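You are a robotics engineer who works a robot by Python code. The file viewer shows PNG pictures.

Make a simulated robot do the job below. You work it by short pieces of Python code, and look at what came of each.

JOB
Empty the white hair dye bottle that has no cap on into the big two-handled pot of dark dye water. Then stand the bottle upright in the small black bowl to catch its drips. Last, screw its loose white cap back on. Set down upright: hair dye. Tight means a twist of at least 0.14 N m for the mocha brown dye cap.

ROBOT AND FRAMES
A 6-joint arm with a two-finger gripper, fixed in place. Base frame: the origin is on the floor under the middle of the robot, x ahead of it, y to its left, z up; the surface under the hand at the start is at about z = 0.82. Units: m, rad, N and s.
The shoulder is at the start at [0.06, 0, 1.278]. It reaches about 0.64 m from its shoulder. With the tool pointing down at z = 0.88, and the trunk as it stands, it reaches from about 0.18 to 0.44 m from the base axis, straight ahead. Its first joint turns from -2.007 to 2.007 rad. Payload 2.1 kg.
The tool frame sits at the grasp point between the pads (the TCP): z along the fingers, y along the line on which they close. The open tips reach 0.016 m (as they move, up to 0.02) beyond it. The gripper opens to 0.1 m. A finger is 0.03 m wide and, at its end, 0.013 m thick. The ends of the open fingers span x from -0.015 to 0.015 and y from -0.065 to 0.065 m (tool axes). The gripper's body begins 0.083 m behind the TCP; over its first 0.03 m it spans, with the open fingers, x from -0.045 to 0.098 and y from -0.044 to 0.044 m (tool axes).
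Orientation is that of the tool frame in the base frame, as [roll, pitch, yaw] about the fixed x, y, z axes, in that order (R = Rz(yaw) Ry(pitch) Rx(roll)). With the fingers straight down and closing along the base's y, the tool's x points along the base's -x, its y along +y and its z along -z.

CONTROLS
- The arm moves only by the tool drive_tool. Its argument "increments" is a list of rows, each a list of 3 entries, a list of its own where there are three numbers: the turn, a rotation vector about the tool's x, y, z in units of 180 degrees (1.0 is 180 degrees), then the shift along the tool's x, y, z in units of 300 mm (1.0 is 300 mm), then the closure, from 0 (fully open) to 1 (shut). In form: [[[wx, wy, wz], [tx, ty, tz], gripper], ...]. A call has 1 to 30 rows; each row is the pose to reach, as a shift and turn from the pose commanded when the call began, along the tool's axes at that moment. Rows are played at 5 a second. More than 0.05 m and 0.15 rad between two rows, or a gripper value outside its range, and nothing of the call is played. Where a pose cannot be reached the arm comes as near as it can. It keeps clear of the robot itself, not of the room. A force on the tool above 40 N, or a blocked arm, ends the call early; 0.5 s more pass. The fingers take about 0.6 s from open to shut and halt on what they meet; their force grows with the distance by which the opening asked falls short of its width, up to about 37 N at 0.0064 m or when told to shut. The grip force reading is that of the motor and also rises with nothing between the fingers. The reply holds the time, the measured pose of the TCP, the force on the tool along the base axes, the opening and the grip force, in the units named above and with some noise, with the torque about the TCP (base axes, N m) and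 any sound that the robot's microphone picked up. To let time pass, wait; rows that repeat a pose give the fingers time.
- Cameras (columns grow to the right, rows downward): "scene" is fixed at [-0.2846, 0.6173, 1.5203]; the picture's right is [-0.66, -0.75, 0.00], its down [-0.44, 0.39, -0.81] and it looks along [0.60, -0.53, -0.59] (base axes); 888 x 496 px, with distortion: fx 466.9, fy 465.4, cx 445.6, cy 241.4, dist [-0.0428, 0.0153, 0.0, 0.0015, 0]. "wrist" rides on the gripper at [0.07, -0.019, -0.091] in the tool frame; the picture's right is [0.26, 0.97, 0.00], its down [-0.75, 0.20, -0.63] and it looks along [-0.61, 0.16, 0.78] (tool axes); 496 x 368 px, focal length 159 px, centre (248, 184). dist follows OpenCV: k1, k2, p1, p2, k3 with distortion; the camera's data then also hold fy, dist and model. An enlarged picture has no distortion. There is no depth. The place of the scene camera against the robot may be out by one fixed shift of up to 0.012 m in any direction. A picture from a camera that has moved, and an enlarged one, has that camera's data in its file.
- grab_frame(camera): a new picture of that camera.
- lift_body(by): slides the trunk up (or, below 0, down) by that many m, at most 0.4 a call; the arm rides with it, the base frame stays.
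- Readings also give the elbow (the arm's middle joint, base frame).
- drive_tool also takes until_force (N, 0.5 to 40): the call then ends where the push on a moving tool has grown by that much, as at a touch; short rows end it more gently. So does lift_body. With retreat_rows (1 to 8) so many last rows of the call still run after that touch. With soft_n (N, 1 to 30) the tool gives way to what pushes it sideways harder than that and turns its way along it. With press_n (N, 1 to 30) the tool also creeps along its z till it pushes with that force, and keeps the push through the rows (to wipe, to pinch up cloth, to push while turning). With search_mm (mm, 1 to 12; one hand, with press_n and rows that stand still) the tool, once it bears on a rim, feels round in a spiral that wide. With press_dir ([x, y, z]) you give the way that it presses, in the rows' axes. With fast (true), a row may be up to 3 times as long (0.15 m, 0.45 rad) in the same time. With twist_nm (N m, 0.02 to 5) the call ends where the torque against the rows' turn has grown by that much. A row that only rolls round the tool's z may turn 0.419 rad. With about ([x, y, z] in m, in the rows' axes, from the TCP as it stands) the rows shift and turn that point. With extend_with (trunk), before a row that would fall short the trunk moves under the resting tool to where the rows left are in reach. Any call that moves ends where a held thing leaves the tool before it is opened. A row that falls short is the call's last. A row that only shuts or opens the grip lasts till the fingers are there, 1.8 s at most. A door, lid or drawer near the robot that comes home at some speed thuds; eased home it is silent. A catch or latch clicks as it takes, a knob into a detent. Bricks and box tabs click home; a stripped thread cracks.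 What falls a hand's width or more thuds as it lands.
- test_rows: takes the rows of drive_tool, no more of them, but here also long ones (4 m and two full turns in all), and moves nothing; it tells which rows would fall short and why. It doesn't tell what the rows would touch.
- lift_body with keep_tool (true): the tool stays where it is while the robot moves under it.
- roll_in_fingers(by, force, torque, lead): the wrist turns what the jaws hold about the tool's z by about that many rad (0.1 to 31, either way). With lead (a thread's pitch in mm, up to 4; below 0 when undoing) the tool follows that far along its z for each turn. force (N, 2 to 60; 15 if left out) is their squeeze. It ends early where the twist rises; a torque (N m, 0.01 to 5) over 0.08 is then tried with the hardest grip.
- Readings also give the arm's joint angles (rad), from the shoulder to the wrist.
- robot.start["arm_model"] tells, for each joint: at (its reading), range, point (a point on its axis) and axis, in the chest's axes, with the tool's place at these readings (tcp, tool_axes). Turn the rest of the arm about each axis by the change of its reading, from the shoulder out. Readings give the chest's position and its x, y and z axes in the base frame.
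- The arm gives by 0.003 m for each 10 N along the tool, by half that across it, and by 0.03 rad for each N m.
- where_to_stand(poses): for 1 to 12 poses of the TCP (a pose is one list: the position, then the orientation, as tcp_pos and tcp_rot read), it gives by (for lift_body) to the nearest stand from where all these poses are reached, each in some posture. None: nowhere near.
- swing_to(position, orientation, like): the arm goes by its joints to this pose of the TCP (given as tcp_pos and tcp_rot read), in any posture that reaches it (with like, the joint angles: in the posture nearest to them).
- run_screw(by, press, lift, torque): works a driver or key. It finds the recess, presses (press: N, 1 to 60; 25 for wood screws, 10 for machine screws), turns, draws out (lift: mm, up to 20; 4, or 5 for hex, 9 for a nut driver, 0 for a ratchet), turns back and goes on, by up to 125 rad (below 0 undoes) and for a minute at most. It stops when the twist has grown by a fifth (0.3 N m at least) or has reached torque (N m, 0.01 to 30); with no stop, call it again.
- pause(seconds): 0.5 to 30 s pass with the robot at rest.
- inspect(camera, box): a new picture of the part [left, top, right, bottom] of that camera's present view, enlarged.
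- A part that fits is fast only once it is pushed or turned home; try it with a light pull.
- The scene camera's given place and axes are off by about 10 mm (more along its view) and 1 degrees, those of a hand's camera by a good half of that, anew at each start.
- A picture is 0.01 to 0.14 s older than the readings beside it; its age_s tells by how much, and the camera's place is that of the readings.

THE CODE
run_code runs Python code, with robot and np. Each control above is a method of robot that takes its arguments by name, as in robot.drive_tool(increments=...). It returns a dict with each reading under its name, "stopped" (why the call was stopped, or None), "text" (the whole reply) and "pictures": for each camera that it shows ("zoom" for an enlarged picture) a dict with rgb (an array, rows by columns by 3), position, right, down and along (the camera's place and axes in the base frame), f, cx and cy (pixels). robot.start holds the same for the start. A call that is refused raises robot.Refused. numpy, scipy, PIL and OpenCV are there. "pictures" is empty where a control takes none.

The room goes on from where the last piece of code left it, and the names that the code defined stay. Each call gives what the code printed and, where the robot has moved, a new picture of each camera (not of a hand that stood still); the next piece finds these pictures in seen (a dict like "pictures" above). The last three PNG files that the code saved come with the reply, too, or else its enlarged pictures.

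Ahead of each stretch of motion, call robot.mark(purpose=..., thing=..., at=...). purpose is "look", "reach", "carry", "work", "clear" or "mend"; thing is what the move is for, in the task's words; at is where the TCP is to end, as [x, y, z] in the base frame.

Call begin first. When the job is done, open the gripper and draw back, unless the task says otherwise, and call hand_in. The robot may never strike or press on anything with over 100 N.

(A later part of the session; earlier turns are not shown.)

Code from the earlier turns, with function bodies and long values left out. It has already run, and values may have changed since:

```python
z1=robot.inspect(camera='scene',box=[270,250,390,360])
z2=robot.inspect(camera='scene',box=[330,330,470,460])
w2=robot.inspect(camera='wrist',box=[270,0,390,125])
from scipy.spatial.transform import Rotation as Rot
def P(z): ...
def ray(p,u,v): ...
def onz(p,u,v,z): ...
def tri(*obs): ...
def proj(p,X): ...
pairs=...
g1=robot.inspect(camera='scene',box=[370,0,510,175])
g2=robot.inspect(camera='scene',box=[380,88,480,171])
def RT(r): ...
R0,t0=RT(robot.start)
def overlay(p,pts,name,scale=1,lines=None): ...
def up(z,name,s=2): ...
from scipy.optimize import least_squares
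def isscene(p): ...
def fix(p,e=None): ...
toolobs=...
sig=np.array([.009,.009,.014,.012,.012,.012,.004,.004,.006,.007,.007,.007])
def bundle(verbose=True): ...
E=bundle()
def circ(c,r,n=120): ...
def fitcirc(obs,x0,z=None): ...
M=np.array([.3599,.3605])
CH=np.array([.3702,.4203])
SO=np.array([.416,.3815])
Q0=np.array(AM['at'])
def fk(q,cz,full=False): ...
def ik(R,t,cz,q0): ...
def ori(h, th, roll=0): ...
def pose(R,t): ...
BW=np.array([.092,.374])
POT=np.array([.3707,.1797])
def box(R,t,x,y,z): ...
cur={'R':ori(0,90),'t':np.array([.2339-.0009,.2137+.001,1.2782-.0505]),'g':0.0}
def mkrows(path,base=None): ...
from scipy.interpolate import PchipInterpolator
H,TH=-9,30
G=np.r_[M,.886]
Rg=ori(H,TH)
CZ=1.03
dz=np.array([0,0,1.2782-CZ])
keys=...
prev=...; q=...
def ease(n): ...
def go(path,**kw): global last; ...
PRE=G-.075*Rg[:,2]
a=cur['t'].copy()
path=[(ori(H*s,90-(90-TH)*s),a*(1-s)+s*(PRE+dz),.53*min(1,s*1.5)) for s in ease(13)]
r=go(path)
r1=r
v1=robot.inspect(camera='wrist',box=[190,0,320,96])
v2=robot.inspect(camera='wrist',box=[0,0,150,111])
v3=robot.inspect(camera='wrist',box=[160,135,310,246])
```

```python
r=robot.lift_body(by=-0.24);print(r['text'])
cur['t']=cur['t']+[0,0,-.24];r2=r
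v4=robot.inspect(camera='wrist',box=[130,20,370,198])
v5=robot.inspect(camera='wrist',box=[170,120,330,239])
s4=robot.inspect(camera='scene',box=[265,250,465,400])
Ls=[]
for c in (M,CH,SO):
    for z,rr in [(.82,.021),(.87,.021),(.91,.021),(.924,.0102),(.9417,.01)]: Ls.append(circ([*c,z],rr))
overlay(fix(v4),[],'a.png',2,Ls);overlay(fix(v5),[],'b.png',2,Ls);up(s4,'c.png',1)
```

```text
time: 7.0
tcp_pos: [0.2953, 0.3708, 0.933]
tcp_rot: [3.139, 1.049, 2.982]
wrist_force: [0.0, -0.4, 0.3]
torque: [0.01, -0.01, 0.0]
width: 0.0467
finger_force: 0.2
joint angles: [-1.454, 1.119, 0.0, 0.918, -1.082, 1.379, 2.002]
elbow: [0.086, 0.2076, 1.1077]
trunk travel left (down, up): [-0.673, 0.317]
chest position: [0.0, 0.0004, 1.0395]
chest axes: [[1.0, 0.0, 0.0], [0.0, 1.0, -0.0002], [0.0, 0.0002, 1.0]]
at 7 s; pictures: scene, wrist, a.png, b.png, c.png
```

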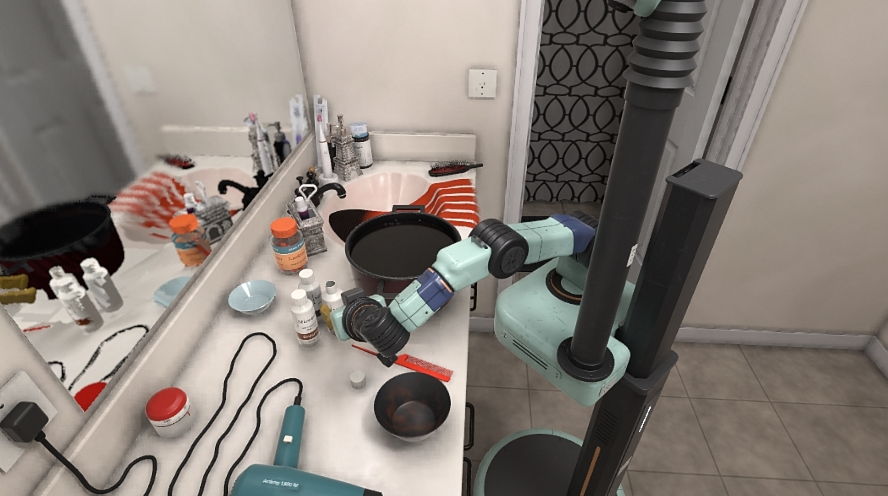

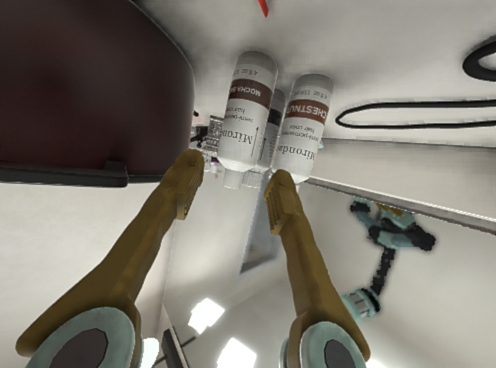

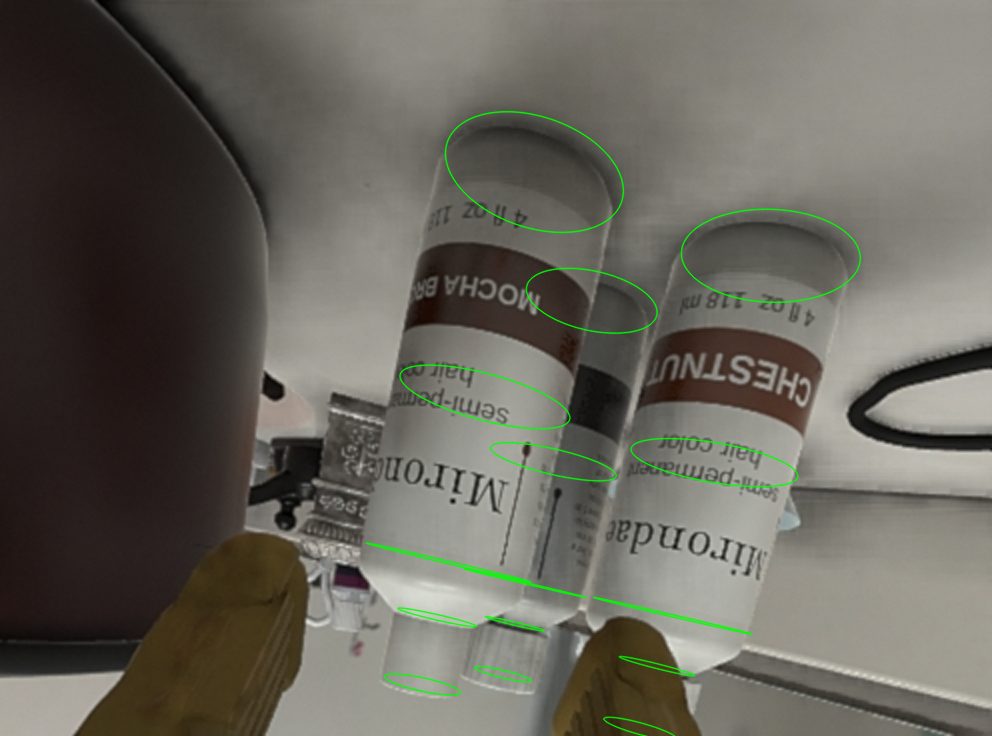

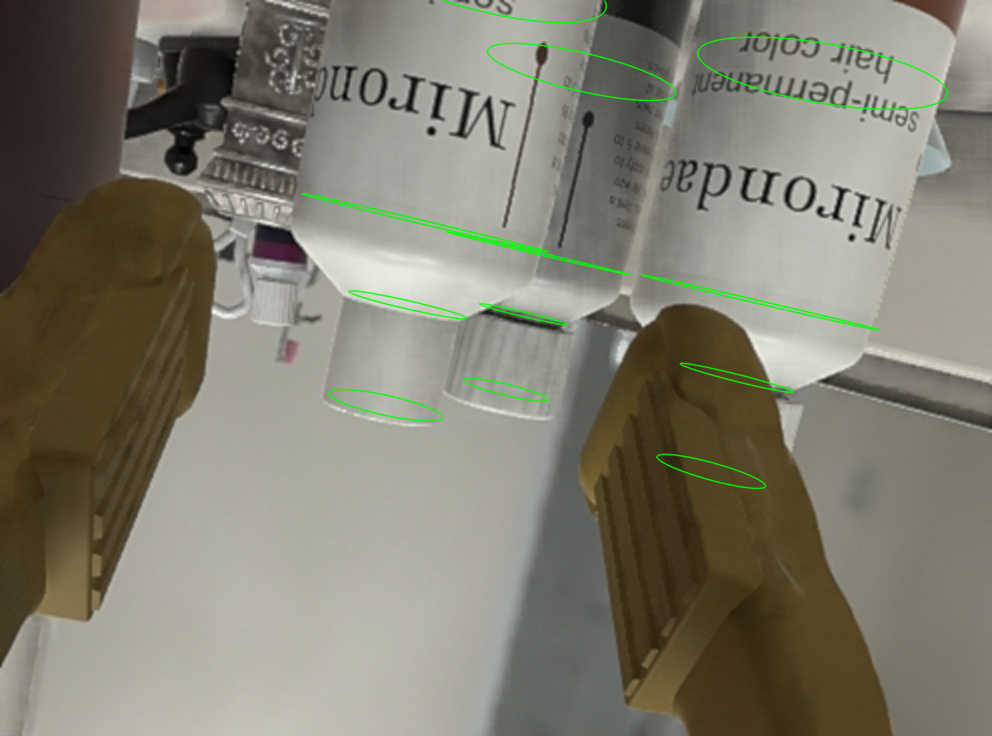

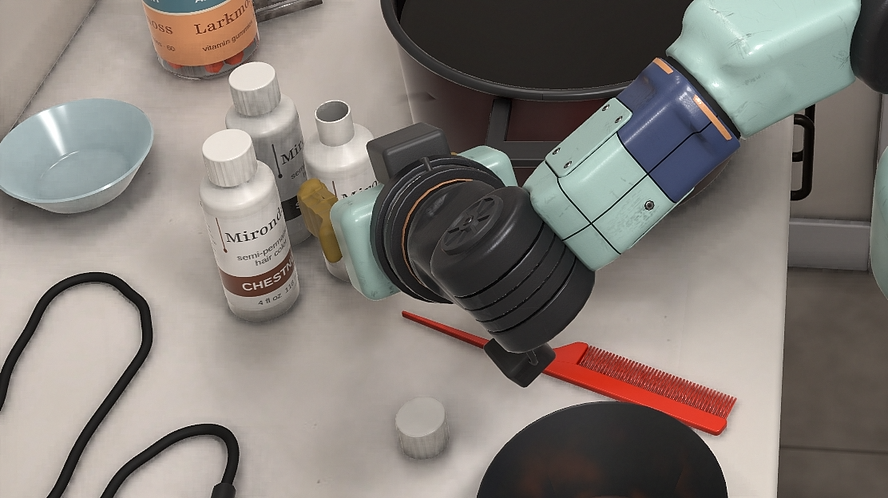

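```python
def add(n,*o): pairs[n]=tuple(pairs.get(n,()))+tuple((P(p) if 'pictures' in p else p,u,v) for p,u,v in o)
add('orange',(v1,509/2,558/2));add('smallcap',(v1,315/2,654/2));add('splash',(v2,231/2,218/2));add('fhL',(v2,877/2,99/2))
add('dropM',(z1,914/2,583/2),(v5,542/2,54/2));add('dropS',(z1,751/2,481/2),(v5,588/2,119/2))
add('lineM',(z1,896/2,495/2),(v5,506/2,227/2));add('lineS',(z1,732/2,394/2),(v5,561/2,246/2))
add('mouth',(v5,382/2,410/2));add('soft',(v5,497/2,405/2))
add('screw2',(g1,562,268),(v2,172/2,515/2));add('plate2',(g1,600,279),(v2,18/2,441/2))
R2,t2=RT(r2);R1,t1=RT(r1)
TO=[(n,sx,sy,p,u,v,R0,t0) for n,sx,sy,p,u,v in toolobs]
TO+=[('pad47',1,-1,P(v3),166/2,394/2,R1,t1),('pad47',-1,-1,P(v3),161/2,565/2,R1,t1),('pad47',1,1,P(v3),824/2,519/2,R1,t1),('pad47',-1,1,P(v3),734/2,657/2,R1,t1)]
TI={'pad':[.011,.043,-.022],'piv':[.012,.032,-.075],'pad47':[.011,.025,-.02]}
def bundle(verbose=True):
    global XS,TS
    names=list(pairs);tn=list(TI);o=12+3*len(tn)
    x0=np.r_[E,np.concatenate([TI[n] for n in tn]),np.concatenate([tri(*[(fix(p),u,v) for p,u,v in pairs[n]])[0] for n in names])]
    def res(x):
        e=x[:12];r=list(e/sig);cache={}
        def F(p):
            if id(p) not in cache: cache[id(p)]=fix(p,e)
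            return cache[id(p)]
        T={n:x[12+3*i:15+3*i] for i,n in enumerate(tn)}
        for n,sx,sy,p,u,v,R,t in TO:
            r+=list((proj(F(p),t+R@(T[n]*[sx,sy,1]))-[u,v])/2.5)
        r+=list((proj(F(P(g2)),t0+R0@np.array([0,.0575,.009]))-[259,425])/6)
        r+=list((proj(F(P(g2)),t0+R0@np.array([0,-.0575,.009]))-[605,300])/6)
        r.append((T['pad'][0]-T['pad47'][0])/.0002)
        r.append((np.linalg.norm((T['pad']-T['piv'])[1:])-np.linalg.norm((T['pad47']-T['piv'])[1:]))/.0003)
        Xs={n:x[o+3*i:o+3+3*i] for i,n in enumerate(names)}
        for n in names:
            for p,u,v in pairs[n]: r+=list((proj(F(p),Xs[n])-[u,v])/(2 if isscene(p) else 1.3))
        for a,b in [('chestnut','soft'),('handleL','handleR'),('fhL','fhR'),('handleL','fhL'),('outletBR','outletBL'),('dropM','dropS')]:
            r.append((Xs[a][2]-Xs[b][2])/.001)
        r.append((Xs['combtip'][2]-.823)/.004);r.append((Xs['combtip'][2]-Xs['combend'][2])/.002)
        return np.array(r)
    s=least_squares(res,x0,loss='soft_l1',x_scale=0.01)
    x=s.x;sd=np.sqrt(np.diag(np.linalg.inv(s.jac.T@s.jac)))
    XS={n:x[o+3*i:o+3+3*i] for i,n in enumerate(names)};TS={n:x[12+3*i:15+3*i] for i,n in enumerate(tn)}
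    print('cost',s.cost,len(s.fun));print(x[:o].round(4));print(sd[:o].round(4))
    if verbose:
        for i,n in enumerate(names): print(n,XS[n].round(4),sd[o+3*i:o+3+3*i].round(4),[(proj(fix(p,x[:12]),XS[n])-[u,v]).round(1).tolist() for p,u,v in pairs[n]])
    return x[:12]
E=bundle()
for nm,pp,a,b in [('mocha',v5,(305,150),(553,200)),('mocha low',v4,(418,262),(590,315)),('chest',v4,(650,345),(822,372))]:
    out=[]
    for uv in (a,b):
        o,d=ray(fix(pp),uv[0]/2,uv[1]/2);n=np.array([-d[1],d[0]]);n/=np.linalg.norm(n)
        c=XS['chestnut' if nm=='chest' else 'mouth'][:2];out.append(n@(o[:2]-c))
    print(nm,np.round(out,4))
```

```text
cost 24.035170439439653 182
[-0.0095  0.0045 -0.0064  0.0058 -0.0083 -0.0076  0.0075 -0.0052  0.0121 -0.0007  0.0007 -0.0003  0.0104  0.0431 -0.0221  0.012   0.0323 -0.0753  0.0104
  0.0261 -0.0237]
[0.0017 0.0027 0.0019 0.0032 0.0024 0.0029 0.0003 0.0009 0.0007 0.004  0.002  0.0016 0.0002 0.0004 0.0009 0.0009 0.0006 0.0009 0.0003 0.0004 0.001 ]
mouth [0.3593 0.3601 0.9426] [0.0015 0.0005 0.001 ] [[-0.4, 0.3], [0.3, 0.1], [-0.4, -0.1]]
chestnut [0.3696 0.4195 0.9455] [0.0016 0.0008 0.0012] [[0.1, 0.1], [0.0, 0.1]]
soft [0.4151 0.3807 0.9455] [0.0016 0.0006 0.0011] [[1.1, -0.1], [0.1, 0.3], [0.3, -0.1]]
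cap [0.2175 0.4011 0.8426] [0.0024 0.0012 0.0021] [[2.0, 0.6], [0.5, 2.0]]
combtip [0.3022 0.3645 0.8248] [0.0021 0.0008 0.0016] [[-0.4, -0.6], [0.0, -0.3]]
switch [0.1647 0.5545 0.8725] [0.002  0.0011 0.0017] [[0.9, 0.5], [0.3, 1.0]]
handleL [0.2707 0.3147 0.9408] [0.0017 0.001  0.0014] [[1.4, -0.1], [0.5, 0.6]]
handleR [0.2212 0.2581 0.9409] [0.0015 0.0008 0.0015] [[-0.2, 0.4], [-0.2, -0.0]]
combend [0.1141 0.2784 0.826 ] [0.002  0.0014 0.002 ] [[-3.8, 0.5], [-1.2, -0.9]]
outletBR [0.3257 0.7879 0.9799] [0.0021 0.0013 0.0015] [[0.3, 0.8], [-0.2, 0.5]]
outletTR [0.3269 0.7884 1.0629] [0.0019 0.0013 0.0014] [[-0.4, -0.8], [-0.0, -1.0]]
outletBL [0.2675 0.8473 0.9795] [0.0021 0.0014 0.0015] [[0.3, 0.1], [0.3, 0.5]]
screw [0.2966 0.8171 1.0525] [0.0019 0.0013 0.0014] [[-0.1, -0.2], [-0.0, -0.2]]
mirror [0.3487 0.7713 0.936 ] [0.0023 0.0013 0.0017] [[-0.3, -0.4], [-0.1, -0.5]]
timer [0.3265 0.6579 0.8503] [0.0025 0.0012 0.0019] [[-0.4, -0.4], [-0.1, -0.5]]
brush [ 0.7071 -0.3932  0.8136] [0.0146 0.0156 0.0118] [[-0.1, 0.0], [-0.0, -0.0]]
splash [ 0.7323 -0.3794  0.9172] [0.0051 0.0069 0.0042] [[0.6, 1.9], [-0.2, -0.1], [0.1, 0.8]]
rivL [0.4723 0.1274 0.9294] [0.0033 0.0016 0.0034] [[-0.0, -0.0], [-0.0, -0.0]]
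rivR [0.4357 0.0865 0.9303] [0.0032 0.0018 0.0036] [[-0.7, -0.3], [-0.1, -0.2]]
orange [0.6118 0.3374 0.9414] [0.0032 0.0009 0.0021] [[-0.9, 1.4], [0.2, -0.1], [-0.8, 0.2]]
smallcap [0.65   0.2747 0.967 ] [0.0032 0.001  0.0021] [[-0.3, -0.6], [0.1, -0.1], [-0.1, -0.2]]
fhR [0.4677 0.0447 0.9408] [0.0022 0.0016 0.0017] [[0.5, -0.1], [0.2, 0.2]]
fhL [0.5176 0.101  0.9408] [0.0022 0.0014 0.0015] [[0.9, -1.4], [0.2, 0.2], [0.6, -0.6]]
dropM [0.3436 0.3737 0.8821] [0.0024 0.0005 0.0008] [[0.2, -0.4], [0.1, -0.1]]
dropS [0.395  0.3848 0.882 ] [0.0026 0.0006 0.0009] [[0.5, -0.5], [0.3, 0.0]]
lineM [0.3434 0.3742 0.908 ] [0.0021 0.0004 0.0008] [[-0.3, 0.3], [-0.1, 0.0]]
lineS [0.3947 0.3853 0.9077] [0.0022 0.0006 0.0009] [[-0.4, 0.4], [-0.2, 0.0]]
screw2 [ 0.7155 -0.38    1.0578] [0.0063 0.0093 0.0031] [[-0.7, -0.6], [-0.1, -0.2]]
plate2 [ 0.6875 -0.4106  1.0468] [0.0063 0.0101 0.0032] [[-1.2, -1.1], [-0.1, -0.3]]
mocha [-0.0212  0.0205]
mocha low [-0.0213  0.0207]
chest [-0.0217  0.0207]
at 7 s; pictures: none, as the robot has not moved
```

```python
M=np.array([.3593,.3598]);CH=XS['chestnut'][:2];SO=XS['soft'][:2]
hd=np.array([np.cos(np.radians(H)),np.sin(np.radians(H)),0])
G=np.r_[M,.888]+.002*hd
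cur['t']=cur['t']+[0,0,.0013]
robot.mark(purpose='reach',thing='white hair dye bottle with no cap',at=G.tolist())
a=cur['t'].copy()
r=go([(Rg,a*(1-s)+s*G,.53) for s in ease(12)])
v6=robot.inspect(camera='wrist',box=[130,90,370,268])
s5=robot.inspect(camera='scene',box=[280,255,400,355])
Ls=[]
for c in (M,CH,SO):
    for z,rr in [(.822,.021),(.87,.021),(.91,.021),(.9426,.01)]: Ls.append(circ([*c,z],rr))
overlay(fix(v6),[],'a.png',2,Ls);overlay(fix(s5),[XS['mouth'],XS['chestnut'],XS['soft']],'b.png',1)
```

```text
time: 9.7
tcp_pos: [0.3603, 0.3582, 0.8857]
tcp_rot: [3.141, 1.049, 2.982]
wrist_force: [0.9, -0.5, 0.8]
torque: [0.01, 0.0, 0.0]
width: 0.0467
finger_force: 0.0
joint angles: [-1.29, 1.267, 0.0, 0.846, -1.164, 1.216, 2.009]
elbow: [0.119, 0.2051, 1.0763]
joints allow a turn about the tool's z of: [0.873, -4.887]
trunk travel left (down, up): [-0.673, 0.317]
chest position: [0.0, 0.0006, 1.0395]
chest axes: [[1.0, 0.0, 0.0], [0.0, 1.0, -0.0004], [0.0, 0.0004, 1.0]]
err mm [-1.  -1.3 -2.3] deg [ 0.   -0.1  -0.11]
at 10 s; pictures: scene, wrist, a.png, b.png
```

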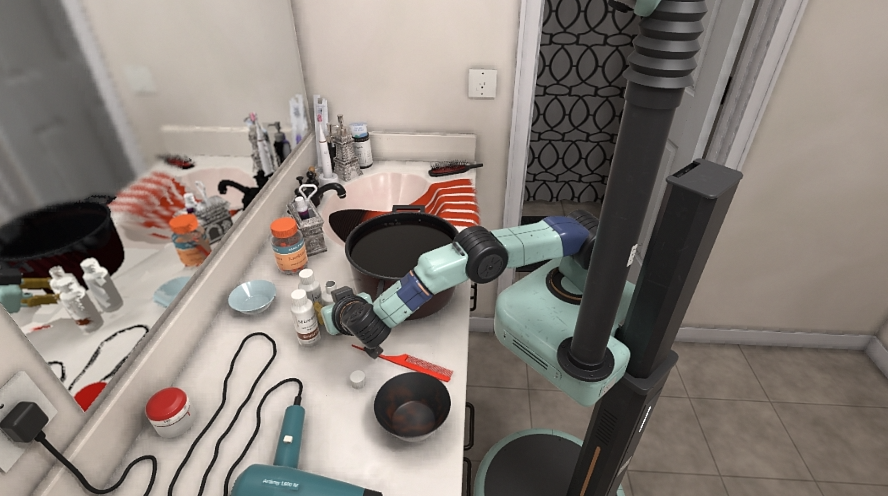

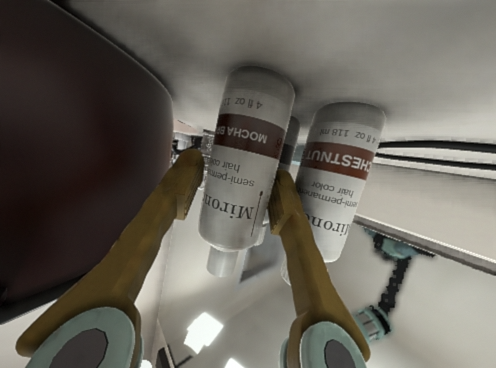

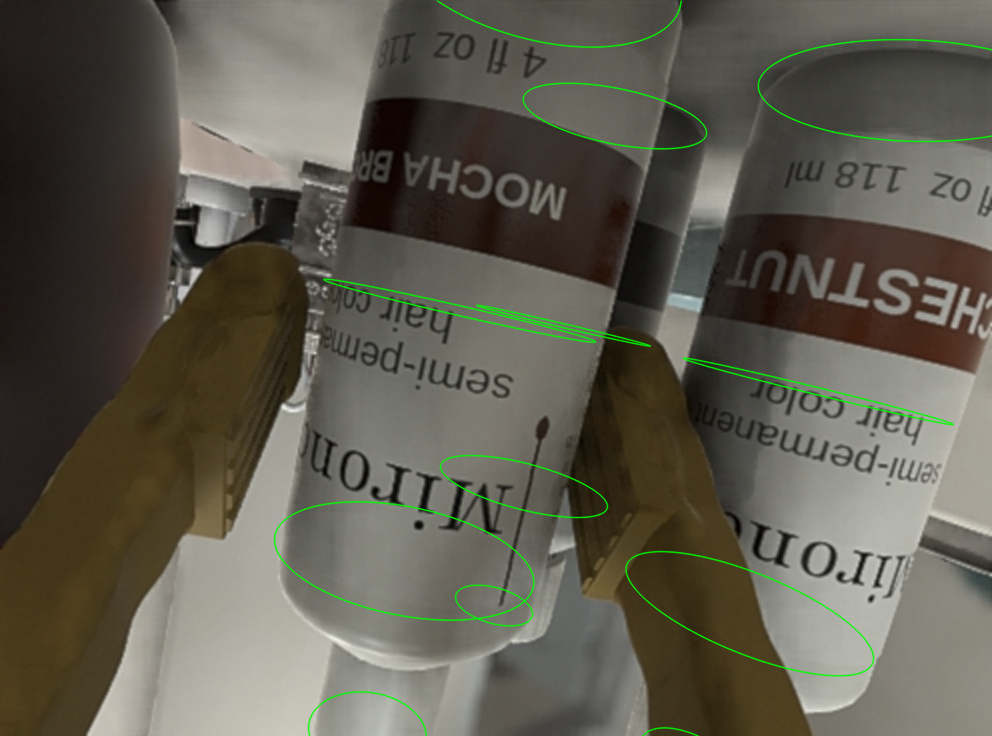

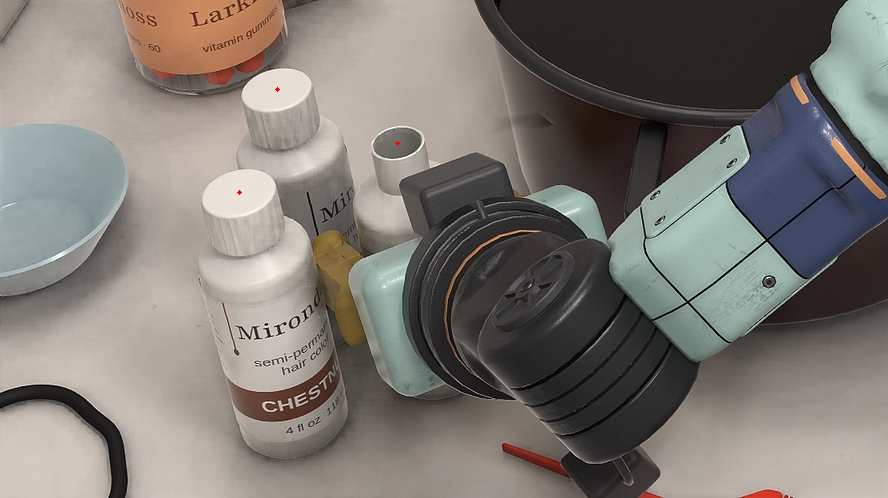

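```python
cur['t']=np.array([.3604,.3585,.8860])
G=cur['t']+np.array([.0003,.0014,0])
r=go([(Rg,G,.64),(Rg,G,.64),(Rg,G,.64)]);rgrip=r
v7=robot.inspect(camera='wrist',box=[100,55,410,285])
up(v7,'a.png')
```

```text
time: 10.6
tcp_pos: [0.3611, 0.3592, 0.8875]
tcp_rot: [-3.14, 1.049, 2.983]
wrist_force: [0.0, 0.0, 0.0]
mean force: [0.42, -0.07, 0.88]
torque: [0.04, 0.02, -0.02]
width: 0.0387
finger_force: 10.8
joint angles: [-1.29, 1.278, 0.0, 0.822, -1.157, 1.225, 1.993]
elbow: [0.1198, 0.2093, 1.0712]
joints allow a turn about the tool's z of: [0.873, -4.887]
trunk travel left (down, up): [-0.673, 0.317]
chest position: [-0.0001, 0.0004, 1.0395]
chest axes: [[1.0, 0.0, 0.0001], [0.0, 1.0, -0.0001], [-0.0001, 0.0001, 1.0]]
err mm [ 0.4 -0.7  1.5] deg [-0.06 -0.09 -0.17]
at 11 s; pictures: scene, wrist, a.png
```

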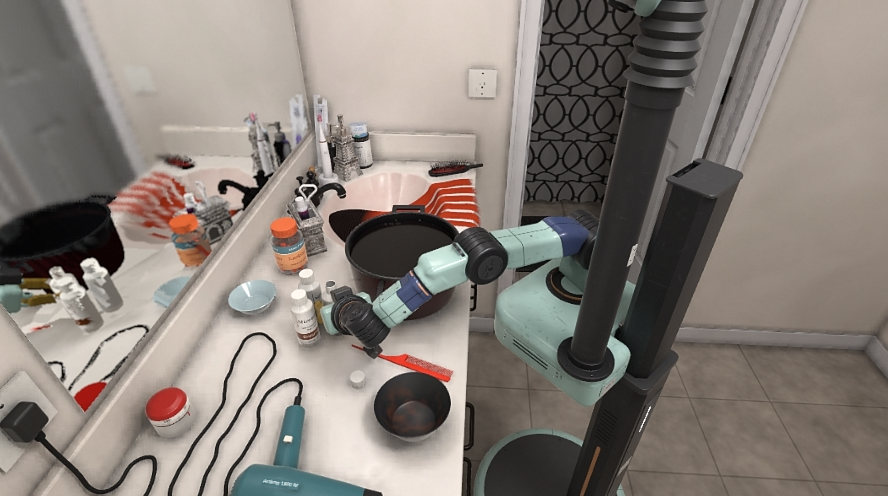

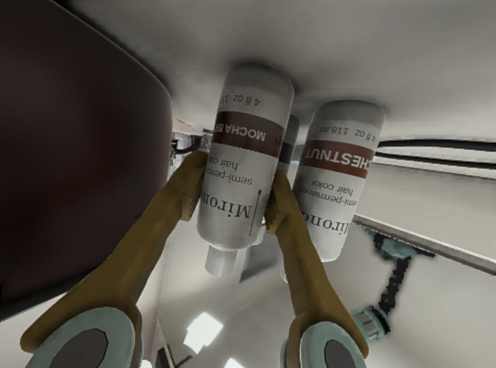

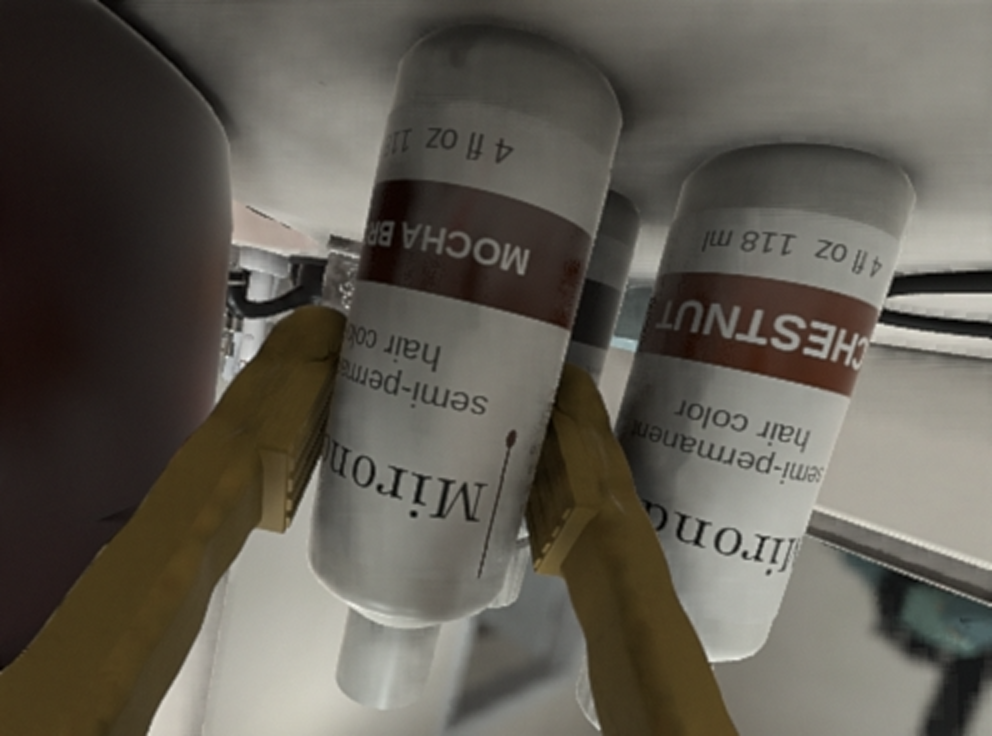

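```python
cur['t']=np.array([.3614,.3602,.888])
def spline(keys,n,w=None,e=True):
    # keys: rows of [heading,dip,roll,x,y,z,grip]
    K=np.array(keys,float)
    d=np.maximum(np.linalg.norm(np.diff(K[:,3:6],axis=0),axis=1)/.05,np.radians(np.linalg.norm(np.diff(K[:,:3],axis=0),axis=1))/.15) if w is None else np.array(w,float)
    u=np.r_[0,np.cumsum(d)]/d.sum()
    V=PchipInterpolator(u,K)(ease(n) if e else np.arange(1,n+1)/n)
    return [(ori(*v[:3]),v[3:6],float(np.clip(v[6],0,1))) for v in V]
def steps(path):
    p=[(cur['R'],cur['t'])]+[q[:2] for q in path]
    return max(np.linalg.norm(a[1]-b[1]) for a,b in zip(p,p[1:])).round(3),max(Rot.from_matrix(a[0].T@b[0]).magnitude() for a,b in zip(p,p[1:]))
GG=.675;a=cur['t']
path=[(Rg,a.copy(),GG)]*2+spline([[H,TH,0,*a,GG],[H,TH,0,*(a+[-.007,0,.06]),GG],[H,TH,0,*(a+[-.012,-.004,.125]),GG],[-10,TH,0,.352,.31,1.052,GG],[-15,TH,0,.378,.175,1.042,GG]],22)
print(steps(path),robot.test_rows(increments=mkrows(path))['text'])
robot.mark(purpose='carry',thing='white hair dye bottle with no cap',at=path[-1][1].tolist())
r=go(path)
v8=robot.inspect(camera='wrist',box=[100,55,410,285]);s6=robot.inspect(camera='scene',box=[320,130,500,300])
up(v8,'a.png');up(s6,'b.png',1)
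```

```text
(np.float64(0.025), 0.011745869699136373) every row is in reach
time: 16.3
tcp_pos: [0.3763, 0.1747, 1.0412]
tcp_rot: [3.136, 1.047, 2.873]
wrist_force: [-1.2, 0.6, -1.2]
torque: [0.02, 0.03, -0.02]
width: 0.0387
finger_force: 31.6
joint angles: [-1.037, 0.234, 0.0, 1.955, -1.253, 1.072, 2.035]
elbow: [0.1012, 0.0679, 1.244]
joints allow a turn about the tool's z of: [0.873, -5.061]
trunk travel left (down, up): [-0.673, 0.317]
chest position: [0.0001, 0.0005, 1.0395]
chest axes: [[1.0, 0.0, -0.0001], [0.0, 1.0, -0.0003], [0.0001, 0.0003, 1.0]]
err mm [-1.7 -0.3 -0.8] deg [ 0.16 -0.03 -0.11]
at 16 s; pictures: scene, wrist, a.png, b.png
```

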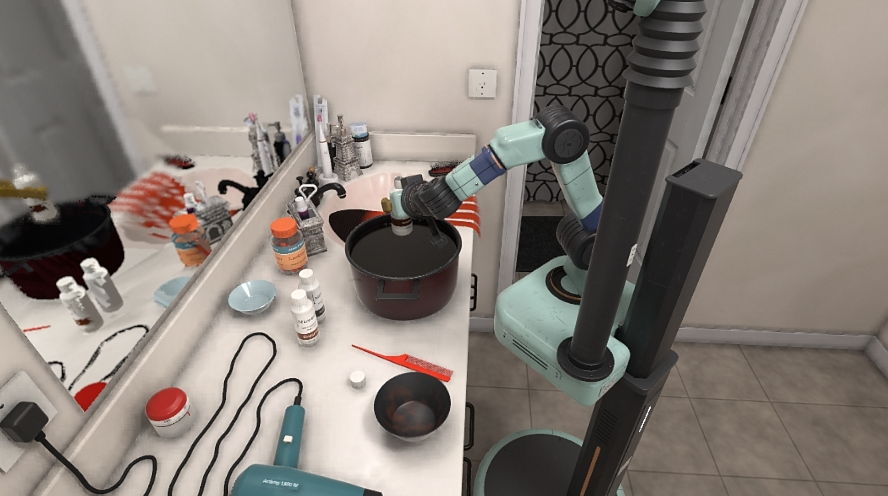

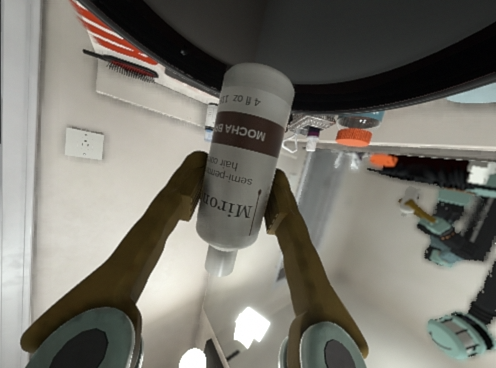

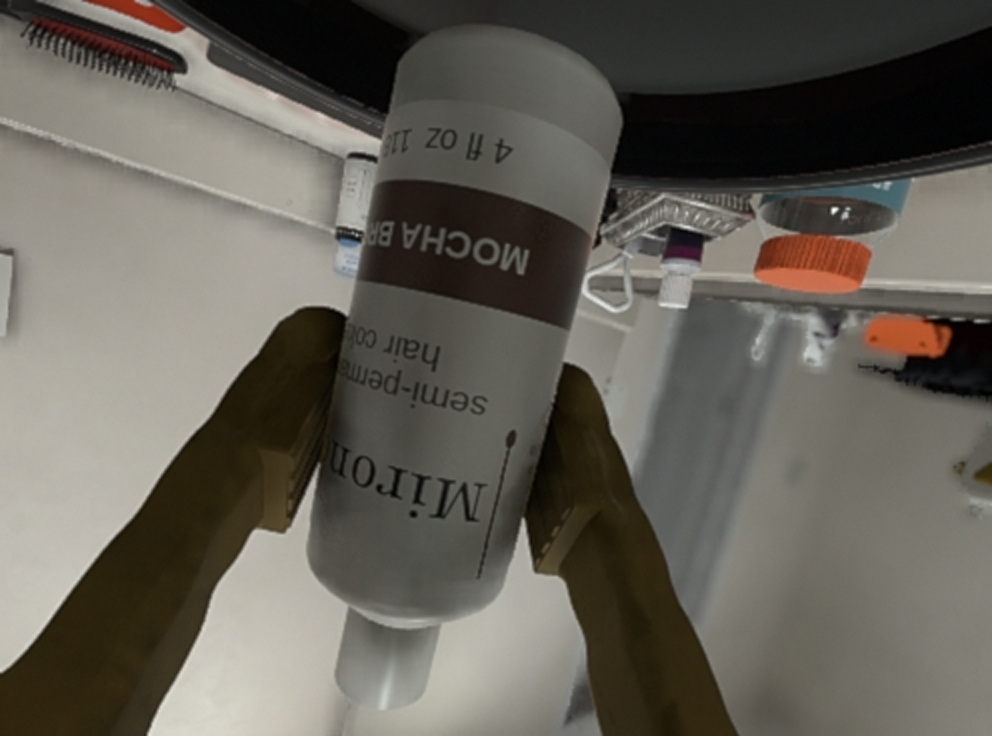

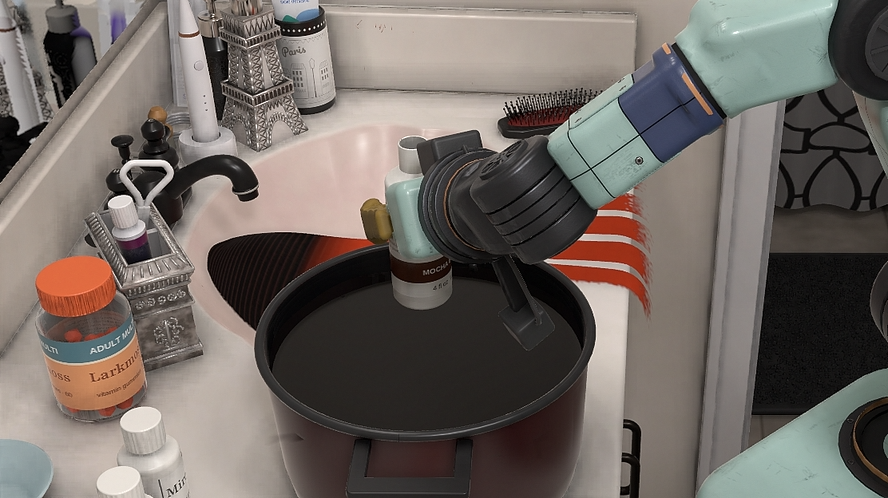

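```python
Rq,tq=RT(rgrip);mt=Rq.T@(np.r_[M,.9426]-tq);ut=Rq.T@np.array([0,0,1.]);bt=mt-.1206*ut
def corners(x,y,z): return np.array([[a,b,c] for a in x for b in y for c in z])
BODY=np.vstack([corners((-.045,.03),(-.044,.044),(-.083,-.14)),corners((.05,.098),(-.044,0),(-.083,-.125)),corners((-.04,.04),(-.04,.04),(-.18,-.25))])
m0=cur['t']+cur['R']@mt
pk=[[-15,30,0,*m0,GG],[-15,27,-55,.372,.172,1.058,GG],[-15,20,-95,.372,.170,1.015,GG],[-15,8,-135,.370,.172,.992,GG],[-15,-9,-180,.362,.177,.987,GG]]
def bymouth(p): return [(R,t-R@mt,g) for R,t,g in p]
pour=bymouth(spline(pk,40,w=[9,11,10,10],e=False))
for R,t,g in pour[::3]:
    u=R@ut;print(round(np.degrees(np.arccos(u[2]))),t.round(3),'mouth',(t+R@mt).round(3),'base low',round((t+R@bt)[2]-.021*np.hypot(*u[:2]),3),'body low',(t+BODY@R.T)[:,2].min().round(3))
print(steps(pour),robot.test_rows(increments=mkrows(pour[1::2]))['text'])
print(robot.grab_frame(camera='wrist').keys())
```

```text
6 [0.376 0.169 1.038] mouth [0.376 0.175 1.093] base low 0.97 body low 0.995
24 [0.373 0.151 1.029] mouth [0.374 0.174 1.079] base low 0.96 body low 0.993
39 [0.374 0.138 1.024] mouth [0.372 0.173 1.066] base low 0.96 body low 1.001
52 [0.376 0.129 1.02 ] mouth [0.372 0.172 1.054] base low 0.963 body low 1.009
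62 [0.38  0.123 1.015] mouth [0.372 0.171 1.041] base low 0.966 body low 1.004
71 [0.383 0.119 1.011] mouth [0.372 0.17  1.029] base low 0.97 body low 0.999
81 [0.387 0.118 1.009] mouth [0.372 0.17  1.018] base low 0.978 body low 0.996
91 [0.39  0.118 1.01 ] mouth [0.372 0.17  1.009] base low 0.991 body low 0.986
103 [0.392 0.121 1.013] mouth [0.371 0.171 1.001] base low 1.007 body low 0.977
114 [0.394 0.127 1.017] mouth [0.371 0.171 0.995] base low 1.025 body low 0.971
127 [0.394 0.134 1.023] mouth [0.37  0.172 0.991] base low 1.046 body low 0.97
139 [0.392 0.145 1.03 ] mouth [0.368 0.174 0.989] base low 1.066 body low 0.972
150 [0.388 0.158 1.035] mouth [0.365 0.175 0.988] base low 1.082 body low 0.972
159 [0.383 0.172 1.038] mouth [0.362 0.177 0.987] base low 1.092 body low 0.959
(np.float64(0.008), 0.12468054877387318) every row is in reach
dict_keys(['stopped', 'text', 'taken', 'pictures'])
at 16 s; pictures: scene, wrist
```

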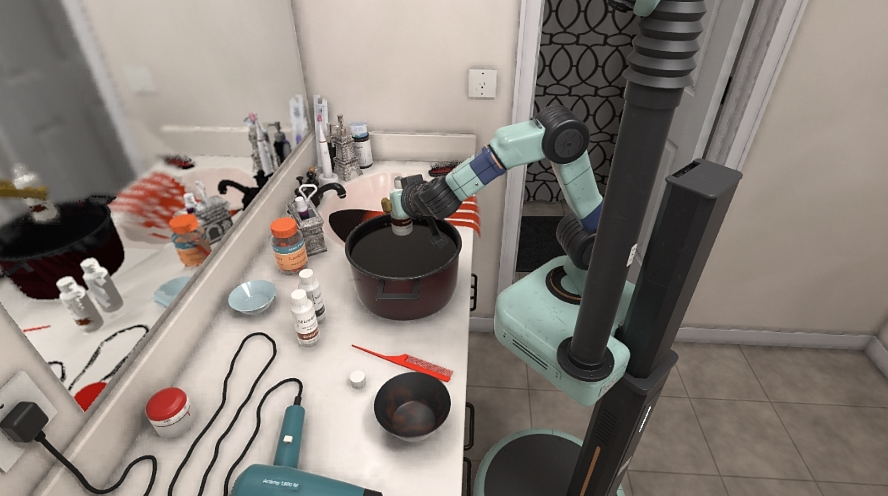

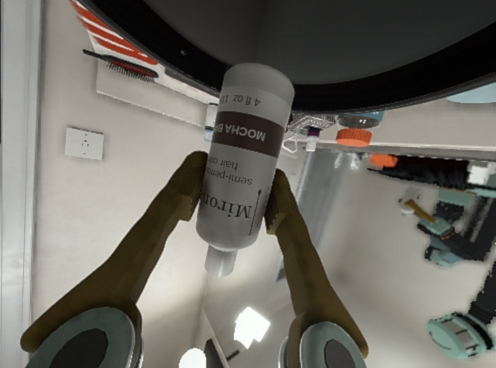

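```python
robot.mark(purpose='work',thing='empty the hair dye bottle into the two-handled pot',at=pour[-1][1].tolist())
r=go(pour[:24])
v9=robot.inspect(camera='wrist',box=[100,130,420,368]);s7=robot.inspect(camera='scene',box=[330,170,480,300])
up(v9,'a.png');up(s7,'b.png',1)
```

```text
time: 21.5
tcp_pos: [0.3915, 0.1192, 1.0104]
tcp_rot: [-1.864, -0.343, -1.73]
wrist_force: [-0.1, -0.5, -1.5]
torque: [0.06, 0.01, 0.05]
width: 0.0387
finger_force: 31.1
joint angles: [-0.939, 0.314, 0.0, 2.353, -1.775, 1.155, 0.73]
elbow: [0.119, 0.0745, 1.2363]
joints allow a turn about the tool's z of: [2.269, -3.665]
trunk travel left (down, up): [-0.673, 0.317]
chest position: [0.0002, 0.0007, 1.0395]
chest axes: [[1.0, 0.0, -0.0002], [0.0, 1.0, -0.0005], [0.0002, 0.0005, 1.0]]
err mm [-0.2 -0.5 -1.2] deg [ 0.01 -0.14  0.07]
at 22 s; pictures: scene, wrist, a.png, b.png
```

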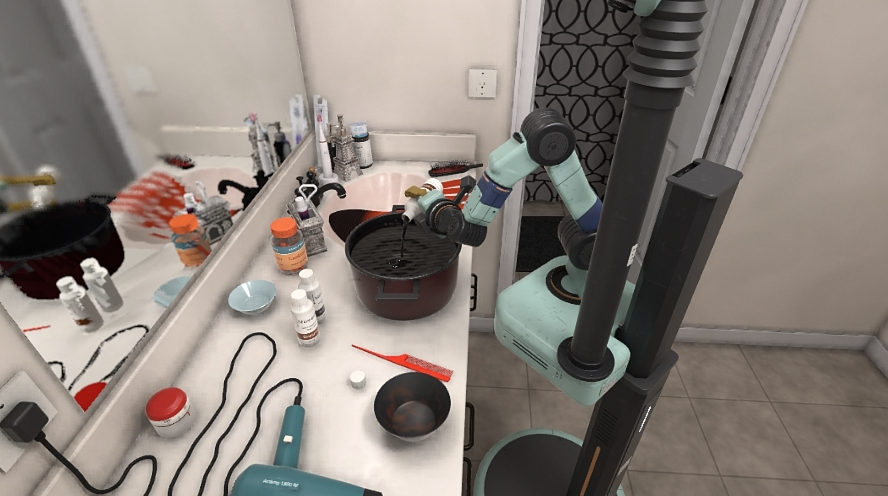

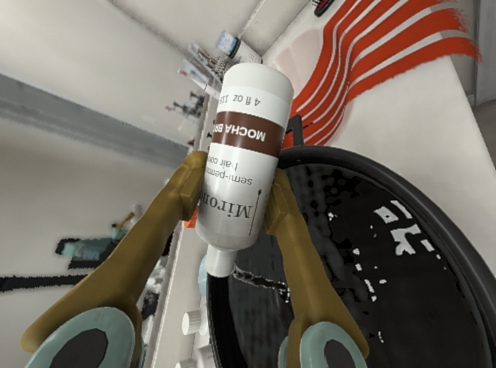

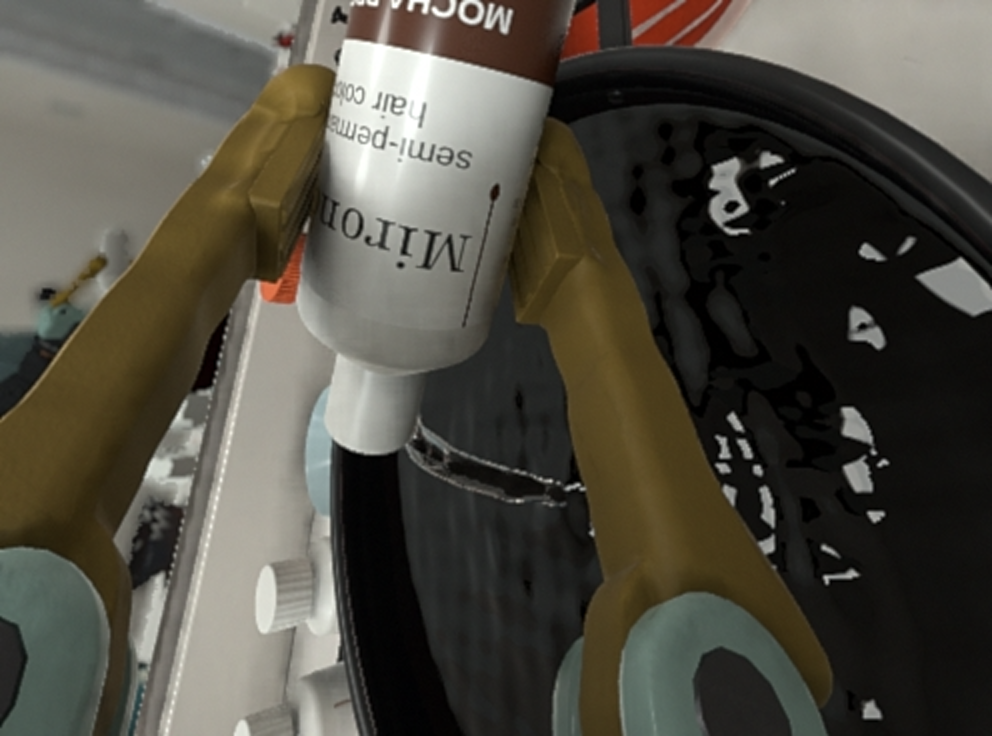

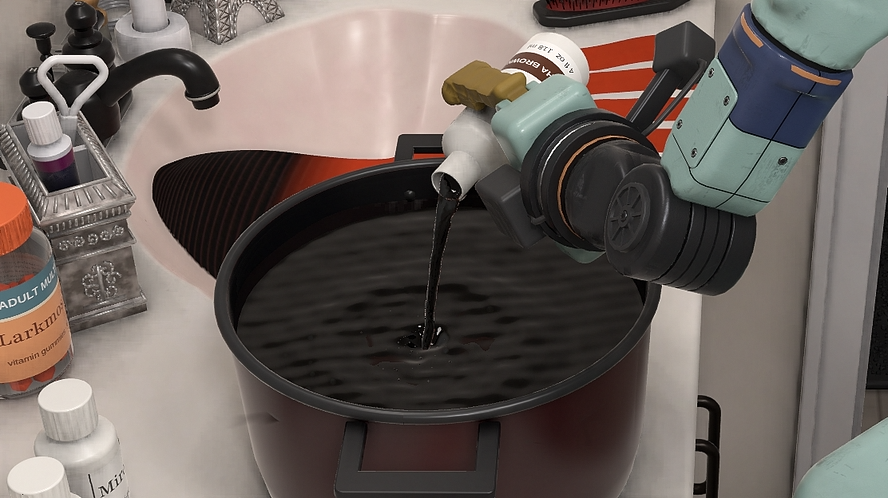

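```python
r=go(pour[24:])
s8=robot.inspect(camera='scene',box=[330,170,480,300]);up(s8,'a.png',1)
r=robot.pause(seconds=3);print(r['text'])
v9=robot.inspect(camera='wrist',box=[100,130,420,368]);s7=robot.inspect(camera='scene',box=[330,170,480,300])
up(v9,'b.png');up(s7,'c.png',1)
```

```text
time: 28.9
tcp_pos: [0.3819, 0.1724, 1.0368]
tcp_rot: [0.01, -1.411, 2.87]
wrist_force: [-0.9, 0.2, 0.0]
torque: [0.02, 0.02, -0.01]
width: 0.0387
finger_force: 30.3
joint angles: [-1.119, 0.705, 0.0, 2.129, -1.801, 1.667, -0.304]
elbow: [0.1342, 0.149, 1.1835]
joints allow a turn about the tool's z of: [3.316, -2.618]
trunk travel left (down, up): [-0.673, 0.317]
chest position: [0.0, 0.0006, 1.0395]
chest axes: [[1.0, 0.0, 0.0], [0.0, 1.0, -0.0004], [0.0, 0.0004, 1.0]]
err mm [-0.8  0.7 -1. ] deg [-0.13 -0.13  0.  ]
time: 32.3
tcp_pos: [0.382, 0.1722, 1.0368]
tcp_rot: [-0.001, -1.411, 2.879]
wrist_force: [-1.0, -0.4, -0.8]
mean force: [0.08, 0.08, -0.08]
torque: [-0.03, -0.01, 0.0]
width: 0.0387
finger_force: 30.2
joint angles: [-1.119, 0.705, 0.0, 2.131, -1.801, 1.667, -0.3]
elbow: [0.1342, 0.149, 1.1835]
trunk travel left (down, up): [-0.673, 0.317]
chest position: [0.0, 0.0005, 1.0395]
chest axes: [[1.0, 0.0, 0.0], [0.0, 1.0, -0.0003], [0.0, 0.0003, 1.0]]
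at 32 s; pictures: scene, wrist, a.png, b.png, c.png
```

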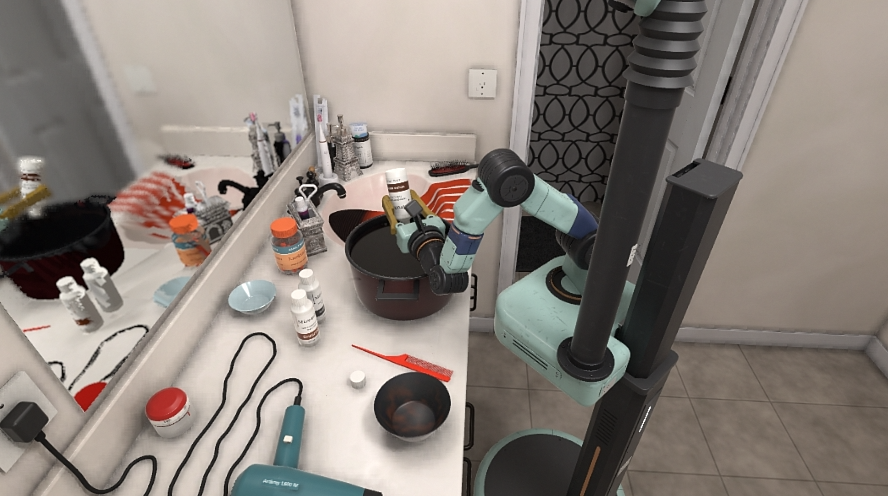

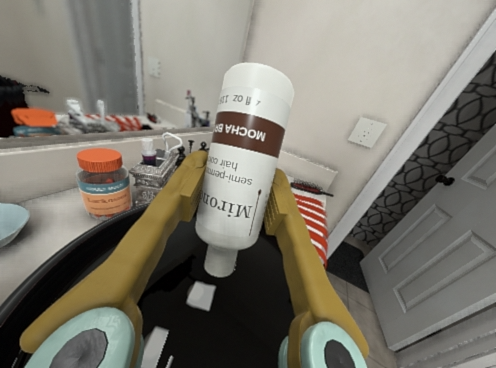

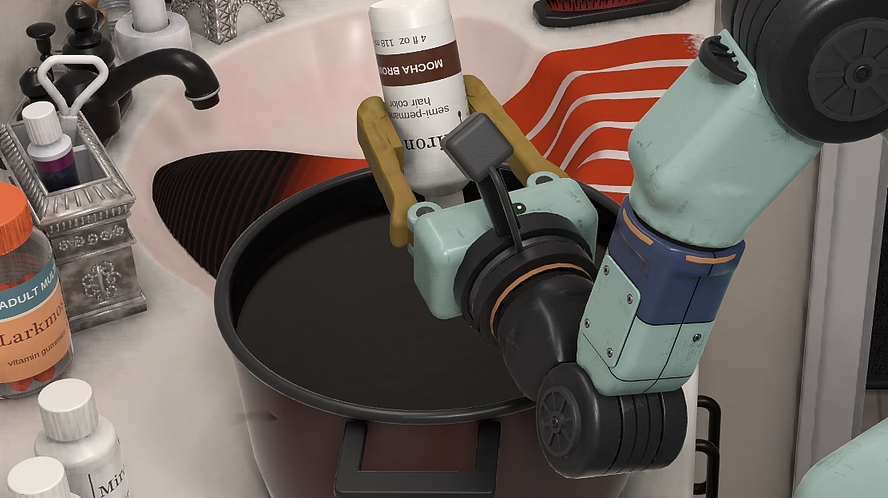

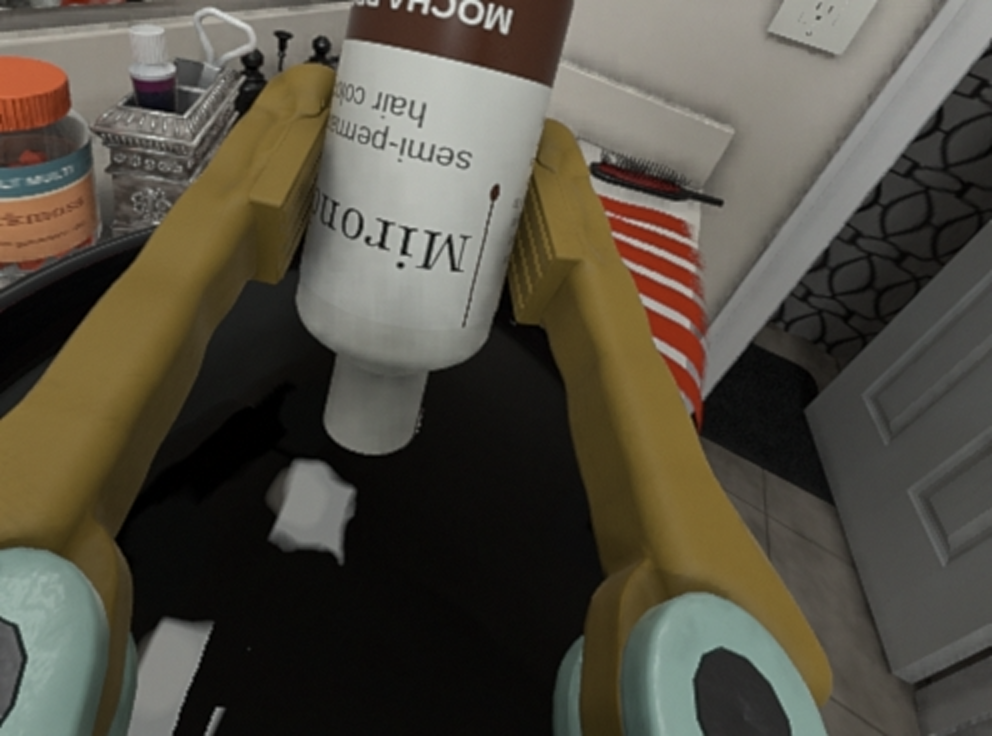

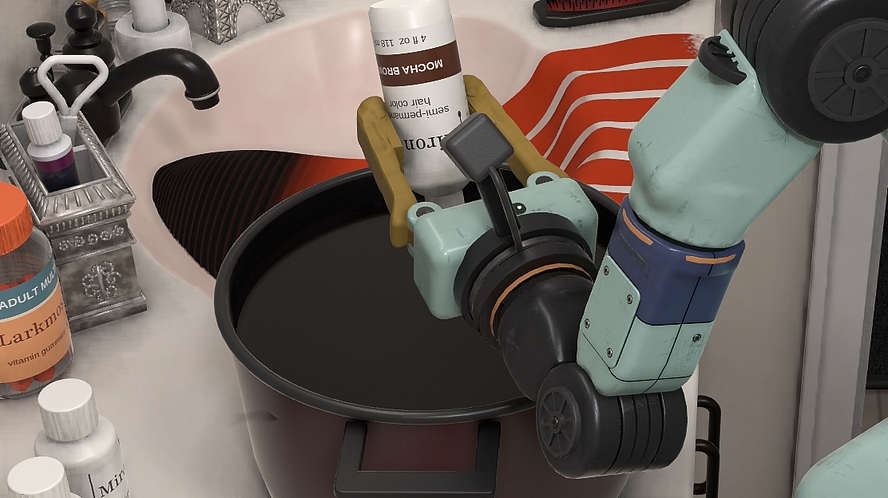

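```python
s9=robot.inspect(camera='scene',box=[340,364,470,447]);up(s9,'a.png',2)
s10=robot.inspect(camera='scene',box=[338,364,378,394]);up(s10,'b.png',1)
print(fitcirc([(z2,[(346,288),(637,275),(500,158),(485,409)]),(w2,[(182,130),(245,222),(375,45)])],[.11,.38,.88,.065]))
print(fitcirc([(z2,[(414,342),(579,335),(500,269),(440,290),(560,291)]),(w2,[(198,135),(298,90),(232,177),(268,50)])],[.11,.38,.825,.04]))
up(w2,'c.png',3)
```

```text
(array([0.0918, 0.374 , 0.8752, 0.0614]), np.float64(0.0003))
(array([0.0916, 0.3739, 0.8291, 0.036 ]), np.float64(0.0009))
at 33 s; pictures: a.png, b.png, c.png
```

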